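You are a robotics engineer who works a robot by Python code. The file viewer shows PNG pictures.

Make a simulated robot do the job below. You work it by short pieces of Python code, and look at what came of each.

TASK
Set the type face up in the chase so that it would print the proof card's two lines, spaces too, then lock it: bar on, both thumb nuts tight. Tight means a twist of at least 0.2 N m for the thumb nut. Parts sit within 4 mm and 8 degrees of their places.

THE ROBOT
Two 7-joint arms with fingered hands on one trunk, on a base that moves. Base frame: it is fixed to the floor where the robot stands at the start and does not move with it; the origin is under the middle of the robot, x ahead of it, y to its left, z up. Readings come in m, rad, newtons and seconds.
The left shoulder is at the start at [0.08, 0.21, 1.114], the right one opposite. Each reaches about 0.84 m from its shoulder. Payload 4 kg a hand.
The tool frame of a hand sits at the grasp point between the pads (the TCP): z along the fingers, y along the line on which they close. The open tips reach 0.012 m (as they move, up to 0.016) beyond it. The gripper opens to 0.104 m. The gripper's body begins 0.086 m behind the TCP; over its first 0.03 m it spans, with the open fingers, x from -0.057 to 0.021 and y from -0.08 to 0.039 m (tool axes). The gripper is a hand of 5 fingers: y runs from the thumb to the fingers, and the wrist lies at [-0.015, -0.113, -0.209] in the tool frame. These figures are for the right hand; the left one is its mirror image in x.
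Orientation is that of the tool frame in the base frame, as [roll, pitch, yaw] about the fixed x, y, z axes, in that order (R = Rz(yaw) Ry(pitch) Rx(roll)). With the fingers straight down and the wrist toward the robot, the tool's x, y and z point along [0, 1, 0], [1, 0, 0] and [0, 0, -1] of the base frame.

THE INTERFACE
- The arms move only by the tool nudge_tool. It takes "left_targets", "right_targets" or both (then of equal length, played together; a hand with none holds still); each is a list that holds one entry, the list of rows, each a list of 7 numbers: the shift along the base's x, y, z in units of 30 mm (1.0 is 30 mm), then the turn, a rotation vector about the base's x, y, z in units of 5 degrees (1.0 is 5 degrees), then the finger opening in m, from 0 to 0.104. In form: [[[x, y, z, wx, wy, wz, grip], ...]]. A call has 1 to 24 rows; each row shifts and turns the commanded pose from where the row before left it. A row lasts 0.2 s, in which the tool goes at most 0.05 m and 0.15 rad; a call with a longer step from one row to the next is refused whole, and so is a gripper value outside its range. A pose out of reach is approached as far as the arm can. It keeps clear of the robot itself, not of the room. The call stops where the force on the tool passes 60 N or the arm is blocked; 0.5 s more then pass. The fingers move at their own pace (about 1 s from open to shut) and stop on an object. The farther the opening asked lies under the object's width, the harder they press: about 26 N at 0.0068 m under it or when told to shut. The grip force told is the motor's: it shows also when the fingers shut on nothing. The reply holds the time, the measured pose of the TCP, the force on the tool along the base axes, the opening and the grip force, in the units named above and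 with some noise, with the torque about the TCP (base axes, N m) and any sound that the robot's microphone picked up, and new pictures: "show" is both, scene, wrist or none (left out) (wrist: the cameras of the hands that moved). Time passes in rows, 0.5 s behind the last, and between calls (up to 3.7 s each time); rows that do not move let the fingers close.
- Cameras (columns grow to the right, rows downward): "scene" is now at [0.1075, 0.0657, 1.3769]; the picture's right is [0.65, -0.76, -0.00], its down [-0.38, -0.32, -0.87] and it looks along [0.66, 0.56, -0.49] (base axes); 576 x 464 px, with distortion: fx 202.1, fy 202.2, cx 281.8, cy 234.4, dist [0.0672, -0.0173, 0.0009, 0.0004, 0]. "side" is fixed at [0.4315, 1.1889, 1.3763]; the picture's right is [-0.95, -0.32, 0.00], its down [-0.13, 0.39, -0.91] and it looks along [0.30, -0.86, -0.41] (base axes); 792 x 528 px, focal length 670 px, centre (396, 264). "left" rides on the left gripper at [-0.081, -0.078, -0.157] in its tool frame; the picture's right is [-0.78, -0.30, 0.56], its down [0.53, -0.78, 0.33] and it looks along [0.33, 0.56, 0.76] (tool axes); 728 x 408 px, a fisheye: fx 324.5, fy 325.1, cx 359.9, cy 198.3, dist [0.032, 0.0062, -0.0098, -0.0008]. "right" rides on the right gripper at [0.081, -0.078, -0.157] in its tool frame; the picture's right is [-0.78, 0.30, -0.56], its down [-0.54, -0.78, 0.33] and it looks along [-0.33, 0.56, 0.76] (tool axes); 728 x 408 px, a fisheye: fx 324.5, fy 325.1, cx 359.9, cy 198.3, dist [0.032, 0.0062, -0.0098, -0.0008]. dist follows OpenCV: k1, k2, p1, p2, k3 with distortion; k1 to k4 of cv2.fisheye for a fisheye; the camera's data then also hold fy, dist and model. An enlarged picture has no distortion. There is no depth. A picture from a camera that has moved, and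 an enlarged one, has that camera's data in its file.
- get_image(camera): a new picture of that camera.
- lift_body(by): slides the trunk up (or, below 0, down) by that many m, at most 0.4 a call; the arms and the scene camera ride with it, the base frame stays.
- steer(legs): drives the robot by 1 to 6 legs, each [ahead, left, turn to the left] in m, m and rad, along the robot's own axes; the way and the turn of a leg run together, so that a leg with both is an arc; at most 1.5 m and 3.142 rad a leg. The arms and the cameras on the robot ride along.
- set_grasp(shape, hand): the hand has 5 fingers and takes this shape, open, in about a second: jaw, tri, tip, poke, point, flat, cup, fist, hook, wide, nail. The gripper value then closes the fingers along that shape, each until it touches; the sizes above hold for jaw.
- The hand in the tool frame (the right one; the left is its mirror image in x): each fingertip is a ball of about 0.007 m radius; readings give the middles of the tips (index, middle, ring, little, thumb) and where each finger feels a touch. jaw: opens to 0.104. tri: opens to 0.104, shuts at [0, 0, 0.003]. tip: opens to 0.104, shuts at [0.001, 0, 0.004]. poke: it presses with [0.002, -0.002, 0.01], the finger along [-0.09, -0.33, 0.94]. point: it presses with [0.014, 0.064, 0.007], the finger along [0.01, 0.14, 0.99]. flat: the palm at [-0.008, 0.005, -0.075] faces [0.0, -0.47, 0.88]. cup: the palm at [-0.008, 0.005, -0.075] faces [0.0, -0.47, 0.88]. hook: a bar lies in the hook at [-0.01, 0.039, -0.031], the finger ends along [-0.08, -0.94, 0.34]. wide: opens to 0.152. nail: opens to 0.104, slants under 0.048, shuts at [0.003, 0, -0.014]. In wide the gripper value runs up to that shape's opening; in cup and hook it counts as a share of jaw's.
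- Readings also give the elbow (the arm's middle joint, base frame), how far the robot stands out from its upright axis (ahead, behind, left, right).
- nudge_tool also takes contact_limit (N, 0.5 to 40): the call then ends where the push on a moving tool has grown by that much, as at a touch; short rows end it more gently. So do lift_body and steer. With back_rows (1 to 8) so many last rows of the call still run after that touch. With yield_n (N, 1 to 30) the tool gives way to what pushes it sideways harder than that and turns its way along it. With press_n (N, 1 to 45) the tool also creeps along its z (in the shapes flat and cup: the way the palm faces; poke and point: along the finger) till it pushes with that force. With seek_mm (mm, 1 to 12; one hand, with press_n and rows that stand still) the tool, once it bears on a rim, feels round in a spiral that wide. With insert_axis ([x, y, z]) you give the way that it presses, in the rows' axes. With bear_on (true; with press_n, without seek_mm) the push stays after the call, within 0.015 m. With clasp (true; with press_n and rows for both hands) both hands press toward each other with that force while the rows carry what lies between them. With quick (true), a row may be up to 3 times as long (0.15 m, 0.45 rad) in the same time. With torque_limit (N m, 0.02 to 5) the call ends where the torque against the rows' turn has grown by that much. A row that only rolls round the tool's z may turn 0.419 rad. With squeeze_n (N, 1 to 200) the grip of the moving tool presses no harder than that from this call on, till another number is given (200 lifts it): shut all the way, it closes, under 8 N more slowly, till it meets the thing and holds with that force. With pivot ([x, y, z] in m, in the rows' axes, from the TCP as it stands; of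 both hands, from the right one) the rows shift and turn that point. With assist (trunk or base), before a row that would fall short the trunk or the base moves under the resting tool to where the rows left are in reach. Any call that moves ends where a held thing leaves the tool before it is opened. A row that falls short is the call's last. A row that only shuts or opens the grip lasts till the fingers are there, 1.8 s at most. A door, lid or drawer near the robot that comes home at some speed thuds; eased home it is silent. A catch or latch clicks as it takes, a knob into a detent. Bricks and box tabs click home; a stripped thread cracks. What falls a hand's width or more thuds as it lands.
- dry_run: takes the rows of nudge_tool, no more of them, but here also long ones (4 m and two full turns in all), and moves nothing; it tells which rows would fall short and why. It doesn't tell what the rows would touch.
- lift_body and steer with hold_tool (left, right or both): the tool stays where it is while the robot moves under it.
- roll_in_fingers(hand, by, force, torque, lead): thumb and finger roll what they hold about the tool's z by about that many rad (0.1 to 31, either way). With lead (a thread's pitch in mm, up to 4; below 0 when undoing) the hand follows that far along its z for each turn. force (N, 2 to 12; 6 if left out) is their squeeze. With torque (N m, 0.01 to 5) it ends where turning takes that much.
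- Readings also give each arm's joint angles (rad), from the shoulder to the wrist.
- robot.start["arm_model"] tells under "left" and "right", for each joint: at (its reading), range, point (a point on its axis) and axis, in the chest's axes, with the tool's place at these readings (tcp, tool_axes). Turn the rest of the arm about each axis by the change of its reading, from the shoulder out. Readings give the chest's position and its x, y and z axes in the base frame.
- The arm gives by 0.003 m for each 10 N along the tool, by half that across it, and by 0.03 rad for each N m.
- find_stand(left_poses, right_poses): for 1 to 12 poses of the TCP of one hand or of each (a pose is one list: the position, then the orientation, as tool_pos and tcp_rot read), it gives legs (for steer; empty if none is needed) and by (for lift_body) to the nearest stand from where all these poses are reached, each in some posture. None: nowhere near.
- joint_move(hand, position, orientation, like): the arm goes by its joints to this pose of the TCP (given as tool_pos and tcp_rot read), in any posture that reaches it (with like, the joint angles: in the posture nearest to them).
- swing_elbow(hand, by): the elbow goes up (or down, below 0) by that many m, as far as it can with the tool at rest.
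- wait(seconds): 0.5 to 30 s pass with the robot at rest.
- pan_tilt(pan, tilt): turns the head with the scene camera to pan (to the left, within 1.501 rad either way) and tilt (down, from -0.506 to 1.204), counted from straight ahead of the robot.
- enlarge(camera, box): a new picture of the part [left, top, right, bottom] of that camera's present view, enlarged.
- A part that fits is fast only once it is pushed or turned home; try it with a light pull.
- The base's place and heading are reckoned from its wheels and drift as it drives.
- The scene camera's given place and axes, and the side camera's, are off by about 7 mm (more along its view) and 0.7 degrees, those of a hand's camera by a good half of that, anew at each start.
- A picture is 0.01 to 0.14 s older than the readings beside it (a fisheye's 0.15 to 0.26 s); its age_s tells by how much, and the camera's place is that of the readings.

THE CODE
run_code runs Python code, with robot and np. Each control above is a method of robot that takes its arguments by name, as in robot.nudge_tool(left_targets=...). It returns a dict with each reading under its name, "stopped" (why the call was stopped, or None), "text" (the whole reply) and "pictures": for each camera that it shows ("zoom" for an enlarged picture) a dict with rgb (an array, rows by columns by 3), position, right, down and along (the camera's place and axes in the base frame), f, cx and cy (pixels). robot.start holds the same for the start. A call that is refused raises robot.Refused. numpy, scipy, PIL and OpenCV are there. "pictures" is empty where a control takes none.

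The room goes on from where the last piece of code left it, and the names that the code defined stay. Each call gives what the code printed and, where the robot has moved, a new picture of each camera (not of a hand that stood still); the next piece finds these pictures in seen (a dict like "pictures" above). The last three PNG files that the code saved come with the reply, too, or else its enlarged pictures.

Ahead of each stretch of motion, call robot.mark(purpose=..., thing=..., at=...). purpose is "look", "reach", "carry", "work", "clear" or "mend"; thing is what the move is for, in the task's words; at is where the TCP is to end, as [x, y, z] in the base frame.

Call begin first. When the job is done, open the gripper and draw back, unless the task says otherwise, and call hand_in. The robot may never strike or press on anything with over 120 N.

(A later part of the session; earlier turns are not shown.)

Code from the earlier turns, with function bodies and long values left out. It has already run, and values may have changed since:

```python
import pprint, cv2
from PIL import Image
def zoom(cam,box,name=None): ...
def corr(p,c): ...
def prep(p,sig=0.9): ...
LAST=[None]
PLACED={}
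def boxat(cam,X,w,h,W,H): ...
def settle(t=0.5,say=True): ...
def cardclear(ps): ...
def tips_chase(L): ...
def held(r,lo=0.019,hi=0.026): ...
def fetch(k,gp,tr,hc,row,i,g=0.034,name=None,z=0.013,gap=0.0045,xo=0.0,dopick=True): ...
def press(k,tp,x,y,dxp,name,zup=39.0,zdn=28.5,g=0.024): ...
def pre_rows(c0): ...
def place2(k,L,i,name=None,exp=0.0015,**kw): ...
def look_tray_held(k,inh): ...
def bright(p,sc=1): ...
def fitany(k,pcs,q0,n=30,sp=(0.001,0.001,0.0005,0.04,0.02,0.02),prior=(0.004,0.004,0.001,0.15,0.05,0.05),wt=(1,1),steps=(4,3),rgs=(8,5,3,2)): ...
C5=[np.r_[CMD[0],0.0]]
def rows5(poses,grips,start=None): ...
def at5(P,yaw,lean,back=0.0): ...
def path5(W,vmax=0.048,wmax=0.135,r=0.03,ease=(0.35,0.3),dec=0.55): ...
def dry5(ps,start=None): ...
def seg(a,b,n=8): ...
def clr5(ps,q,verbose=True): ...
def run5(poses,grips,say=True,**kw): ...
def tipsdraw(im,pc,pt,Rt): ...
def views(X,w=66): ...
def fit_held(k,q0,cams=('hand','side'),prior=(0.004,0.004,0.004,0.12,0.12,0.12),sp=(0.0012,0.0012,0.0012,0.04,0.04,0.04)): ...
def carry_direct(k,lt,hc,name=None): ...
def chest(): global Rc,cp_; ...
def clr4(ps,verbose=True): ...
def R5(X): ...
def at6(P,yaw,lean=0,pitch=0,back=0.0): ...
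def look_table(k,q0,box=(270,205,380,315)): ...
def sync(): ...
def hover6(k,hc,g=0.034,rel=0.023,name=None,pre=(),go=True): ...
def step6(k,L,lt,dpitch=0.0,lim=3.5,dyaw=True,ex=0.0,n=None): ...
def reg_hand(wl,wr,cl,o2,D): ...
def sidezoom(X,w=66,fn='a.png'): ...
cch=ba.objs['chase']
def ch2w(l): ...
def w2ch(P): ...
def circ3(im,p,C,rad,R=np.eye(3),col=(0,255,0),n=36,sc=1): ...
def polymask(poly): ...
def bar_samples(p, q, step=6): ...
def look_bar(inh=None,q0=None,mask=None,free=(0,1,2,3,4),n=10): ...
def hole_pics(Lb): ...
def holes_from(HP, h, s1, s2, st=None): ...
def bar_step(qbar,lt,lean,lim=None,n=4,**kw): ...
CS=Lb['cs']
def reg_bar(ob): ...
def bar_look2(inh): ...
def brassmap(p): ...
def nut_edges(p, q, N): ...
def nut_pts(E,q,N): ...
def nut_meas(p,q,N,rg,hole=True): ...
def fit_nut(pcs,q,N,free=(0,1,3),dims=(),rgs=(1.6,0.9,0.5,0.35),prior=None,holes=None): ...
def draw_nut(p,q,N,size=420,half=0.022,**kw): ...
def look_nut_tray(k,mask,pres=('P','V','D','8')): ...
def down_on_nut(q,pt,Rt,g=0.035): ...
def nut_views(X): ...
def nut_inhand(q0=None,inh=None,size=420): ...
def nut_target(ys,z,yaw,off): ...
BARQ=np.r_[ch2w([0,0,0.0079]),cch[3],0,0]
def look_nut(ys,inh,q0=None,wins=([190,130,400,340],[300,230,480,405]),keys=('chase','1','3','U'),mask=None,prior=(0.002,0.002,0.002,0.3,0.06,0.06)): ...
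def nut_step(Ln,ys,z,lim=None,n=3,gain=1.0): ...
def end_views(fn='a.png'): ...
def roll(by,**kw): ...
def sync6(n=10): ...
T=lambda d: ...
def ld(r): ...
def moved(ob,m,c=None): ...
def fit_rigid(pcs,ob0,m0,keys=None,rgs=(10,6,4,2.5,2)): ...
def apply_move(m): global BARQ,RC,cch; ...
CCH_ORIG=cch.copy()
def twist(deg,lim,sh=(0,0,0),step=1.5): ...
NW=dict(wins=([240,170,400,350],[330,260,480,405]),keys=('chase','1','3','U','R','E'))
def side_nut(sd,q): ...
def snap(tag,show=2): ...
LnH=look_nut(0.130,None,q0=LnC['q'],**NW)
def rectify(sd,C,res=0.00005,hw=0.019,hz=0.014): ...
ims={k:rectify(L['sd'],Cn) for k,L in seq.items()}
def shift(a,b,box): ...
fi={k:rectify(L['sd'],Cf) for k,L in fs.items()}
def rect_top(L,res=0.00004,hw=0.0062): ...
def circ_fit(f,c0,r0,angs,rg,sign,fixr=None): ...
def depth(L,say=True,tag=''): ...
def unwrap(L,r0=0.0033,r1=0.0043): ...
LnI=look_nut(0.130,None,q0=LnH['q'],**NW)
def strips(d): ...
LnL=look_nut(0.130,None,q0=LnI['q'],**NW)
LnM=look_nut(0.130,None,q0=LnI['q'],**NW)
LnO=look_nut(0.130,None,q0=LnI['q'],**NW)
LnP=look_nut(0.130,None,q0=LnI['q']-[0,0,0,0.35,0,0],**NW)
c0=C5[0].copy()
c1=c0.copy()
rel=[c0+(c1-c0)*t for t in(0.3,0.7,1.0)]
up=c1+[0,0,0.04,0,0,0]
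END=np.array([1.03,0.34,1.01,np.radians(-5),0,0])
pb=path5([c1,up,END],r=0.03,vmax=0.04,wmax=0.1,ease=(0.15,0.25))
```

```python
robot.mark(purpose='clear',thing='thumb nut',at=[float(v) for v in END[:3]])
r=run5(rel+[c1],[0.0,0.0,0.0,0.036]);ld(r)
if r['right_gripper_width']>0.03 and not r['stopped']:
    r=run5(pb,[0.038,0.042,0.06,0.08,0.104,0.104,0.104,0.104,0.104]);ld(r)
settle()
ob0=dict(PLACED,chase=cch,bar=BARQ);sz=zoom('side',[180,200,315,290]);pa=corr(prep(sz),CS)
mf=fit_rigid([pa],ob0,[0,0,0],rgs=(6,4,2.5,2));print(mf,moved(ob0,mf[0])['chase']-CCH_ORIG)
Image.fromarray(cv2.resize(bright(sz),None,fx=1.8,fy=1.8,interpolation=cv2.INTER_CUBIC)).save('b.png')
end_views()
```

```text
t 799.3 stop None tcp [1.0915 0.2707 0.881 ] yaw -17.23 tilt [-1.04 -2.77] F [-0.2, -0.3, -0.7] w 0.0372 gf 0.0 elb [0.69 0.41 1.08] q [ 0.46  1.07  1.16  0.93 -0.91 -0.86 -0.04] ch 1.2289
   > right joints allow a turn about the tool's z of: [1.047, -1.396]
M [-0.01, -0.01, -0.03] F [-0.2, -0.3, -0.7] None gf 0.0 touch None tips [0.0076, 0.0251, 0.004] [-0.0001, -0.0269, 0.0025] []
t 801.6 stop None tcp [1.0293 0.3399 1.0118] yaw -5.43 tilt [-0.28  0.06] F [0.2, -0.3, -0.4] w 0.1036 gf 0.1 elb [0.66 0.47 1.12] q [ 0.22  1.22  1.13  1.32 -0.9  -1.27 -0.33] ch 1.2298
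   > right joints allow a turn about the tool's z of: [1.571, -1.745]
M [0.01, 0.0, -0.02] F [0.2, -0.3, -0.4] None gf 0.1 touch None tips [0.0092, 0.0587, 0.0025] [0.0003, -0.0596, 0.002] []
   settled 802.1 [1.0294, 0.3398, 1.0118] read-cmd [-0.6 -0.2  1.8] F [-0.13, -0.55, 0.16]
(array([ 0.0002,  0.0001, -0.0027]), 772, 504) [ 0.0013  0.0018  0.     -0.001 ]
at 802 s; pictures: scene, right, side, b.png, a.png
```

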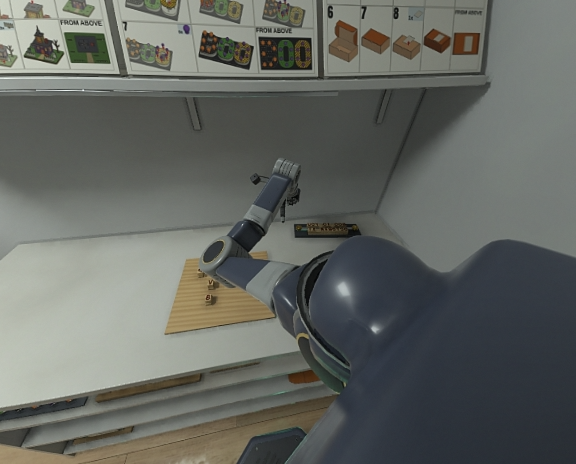

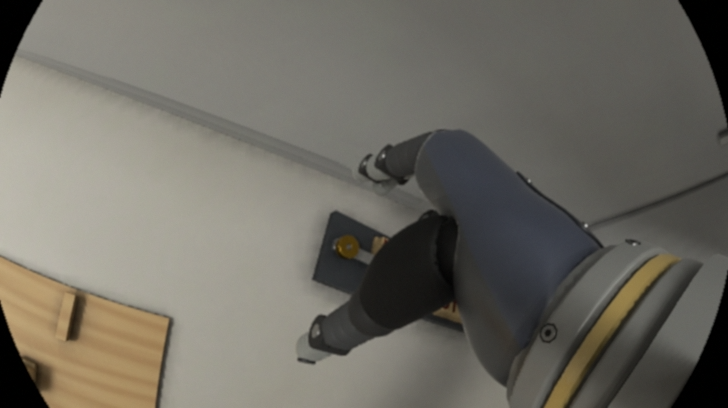

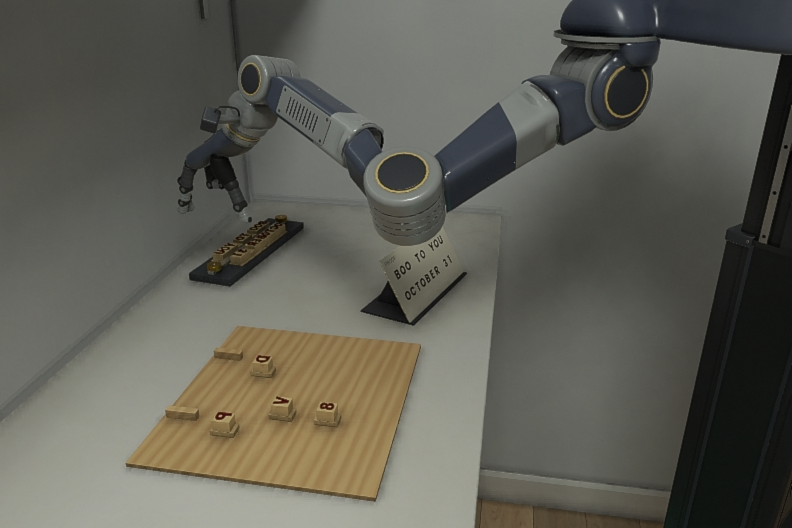

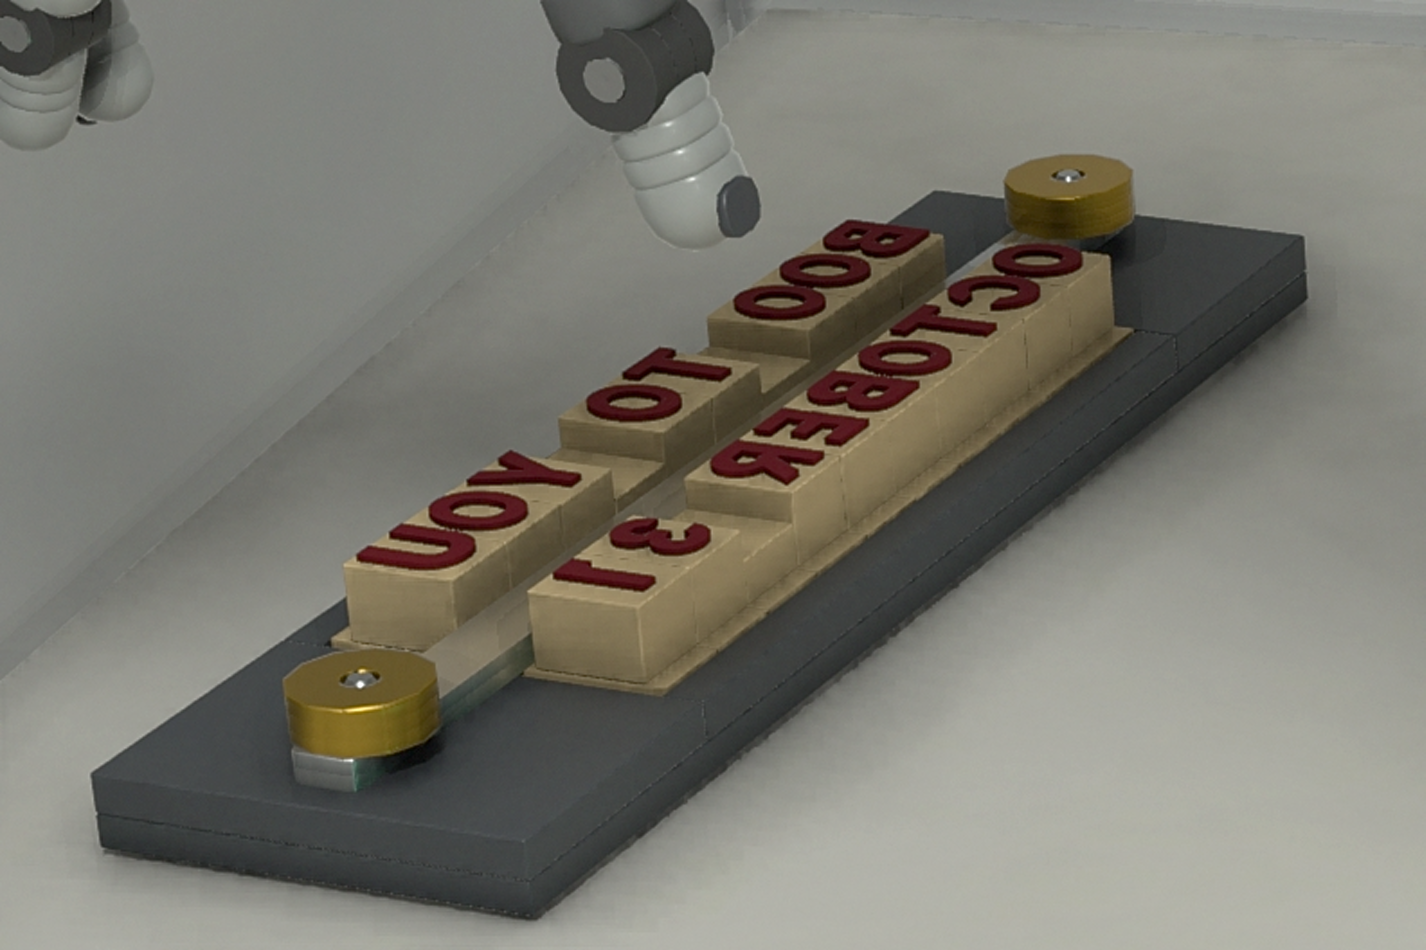

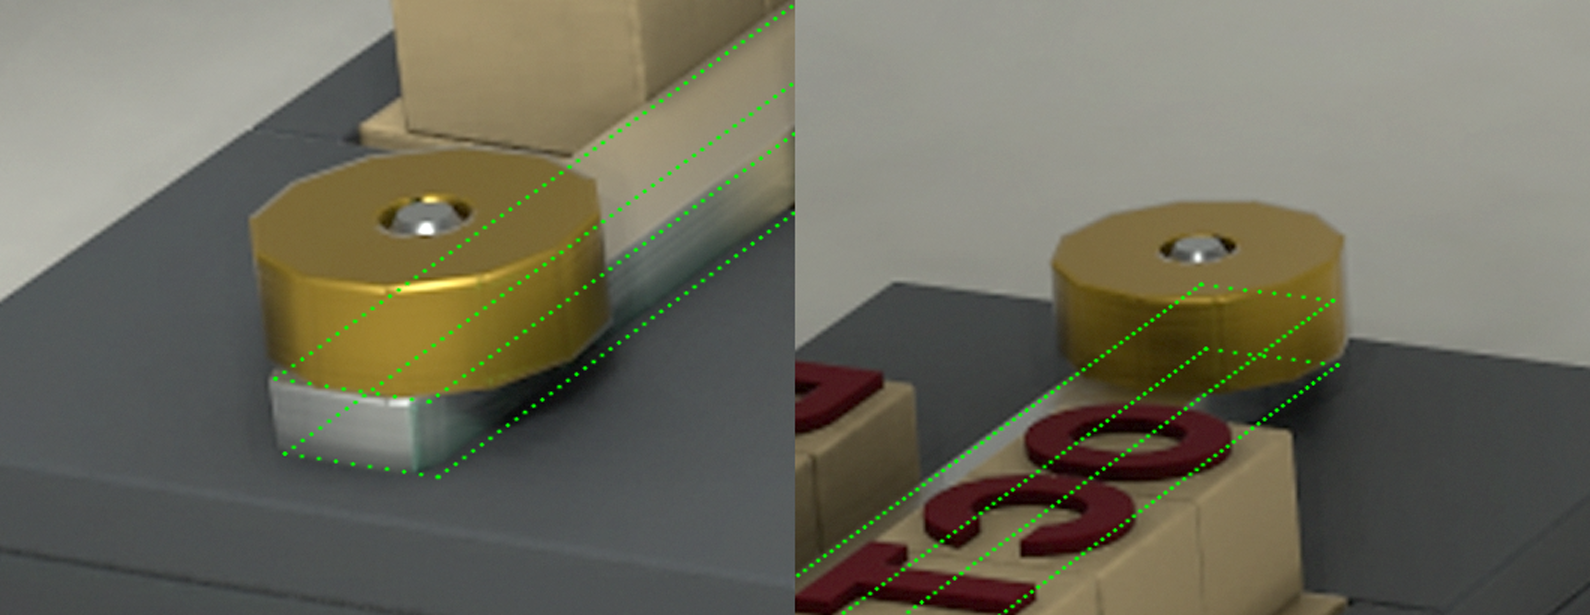

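```python
apply_move(mf[0])
fn=rectify(corr(zoom('side',boxat('side',ch2w([0,-0.13,0.0137]),66,44,792,528)),CS),ch2w([0,-0.13,0.019]))
nn=rectify(corr(zoom('side',boxat('side',ch2w([0,0.13,0.0137]),66,44,792,528)),CS),ch2w([0,0.13,0.019]))
tile=[np.clip(i/i.mean()*110,0,255).astype(np.uint8) for i in (fi['now'],fn,ims['H'],nn)]
Image.fromarray(np.vstack([np.hstack(tile[:2]),np.hstack(tile[2:])])).save('a.png')
s0=robot.start['pictures']['side']['rgb'];s1=robot.get_image(camera='side')['pictures']['side']['rgb']
Image.fromarray(cv2.resize(np.hstack([s0[190:510,110:510],s1[190:510,110:510]]),None,fx=2,fy=2,interpolation=cv2.INTER_CUBIC)).save('b.png')
```

```text
at 802 s; pictures: a.png, b.png
```

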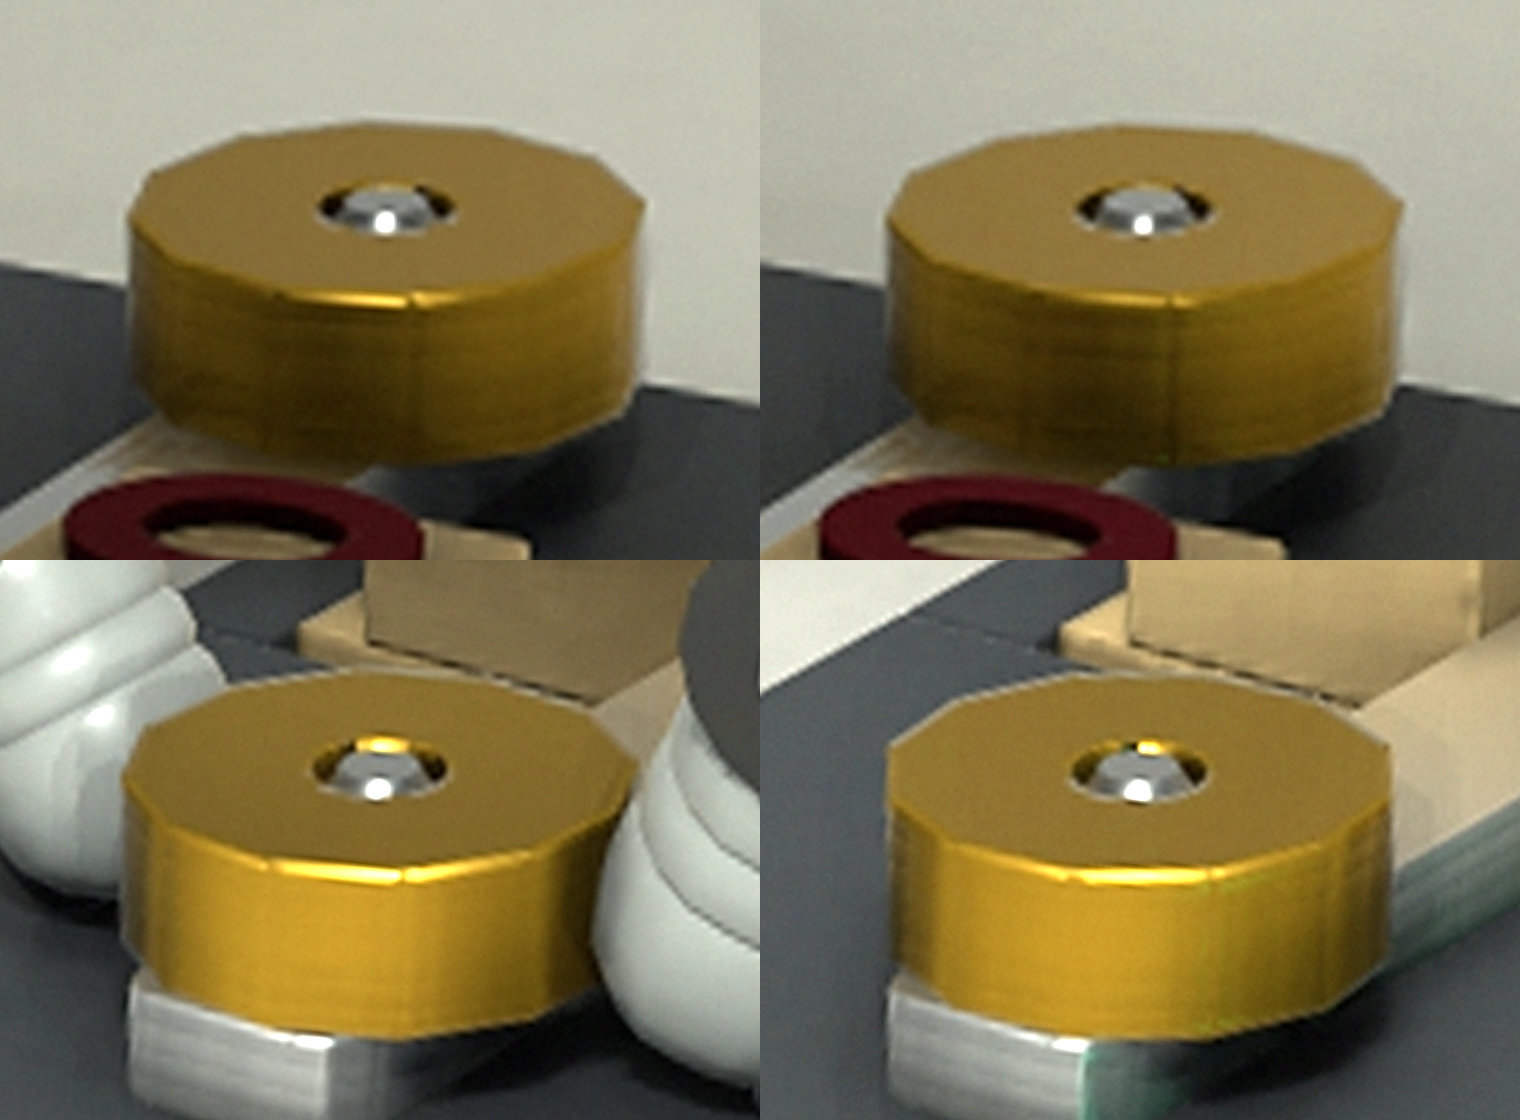

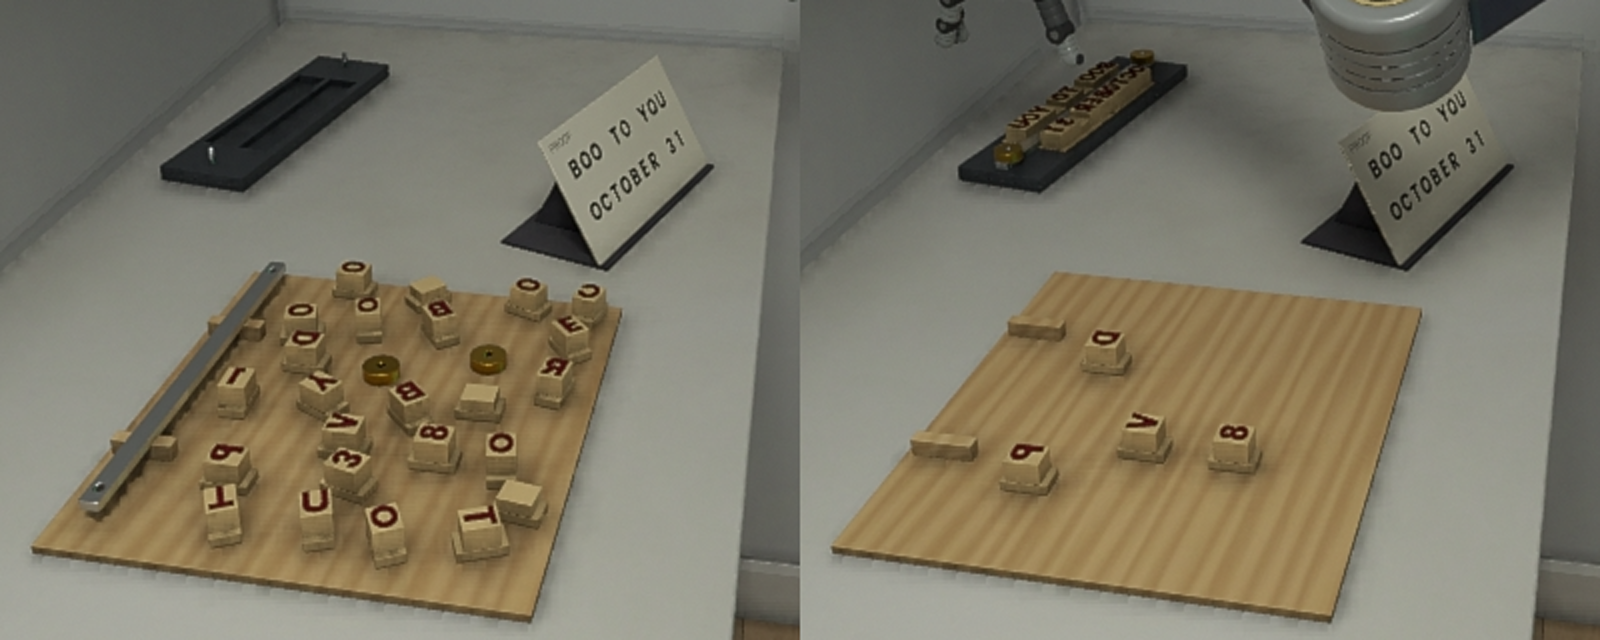

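Request:
hand_in()

```text
Handed in.
```

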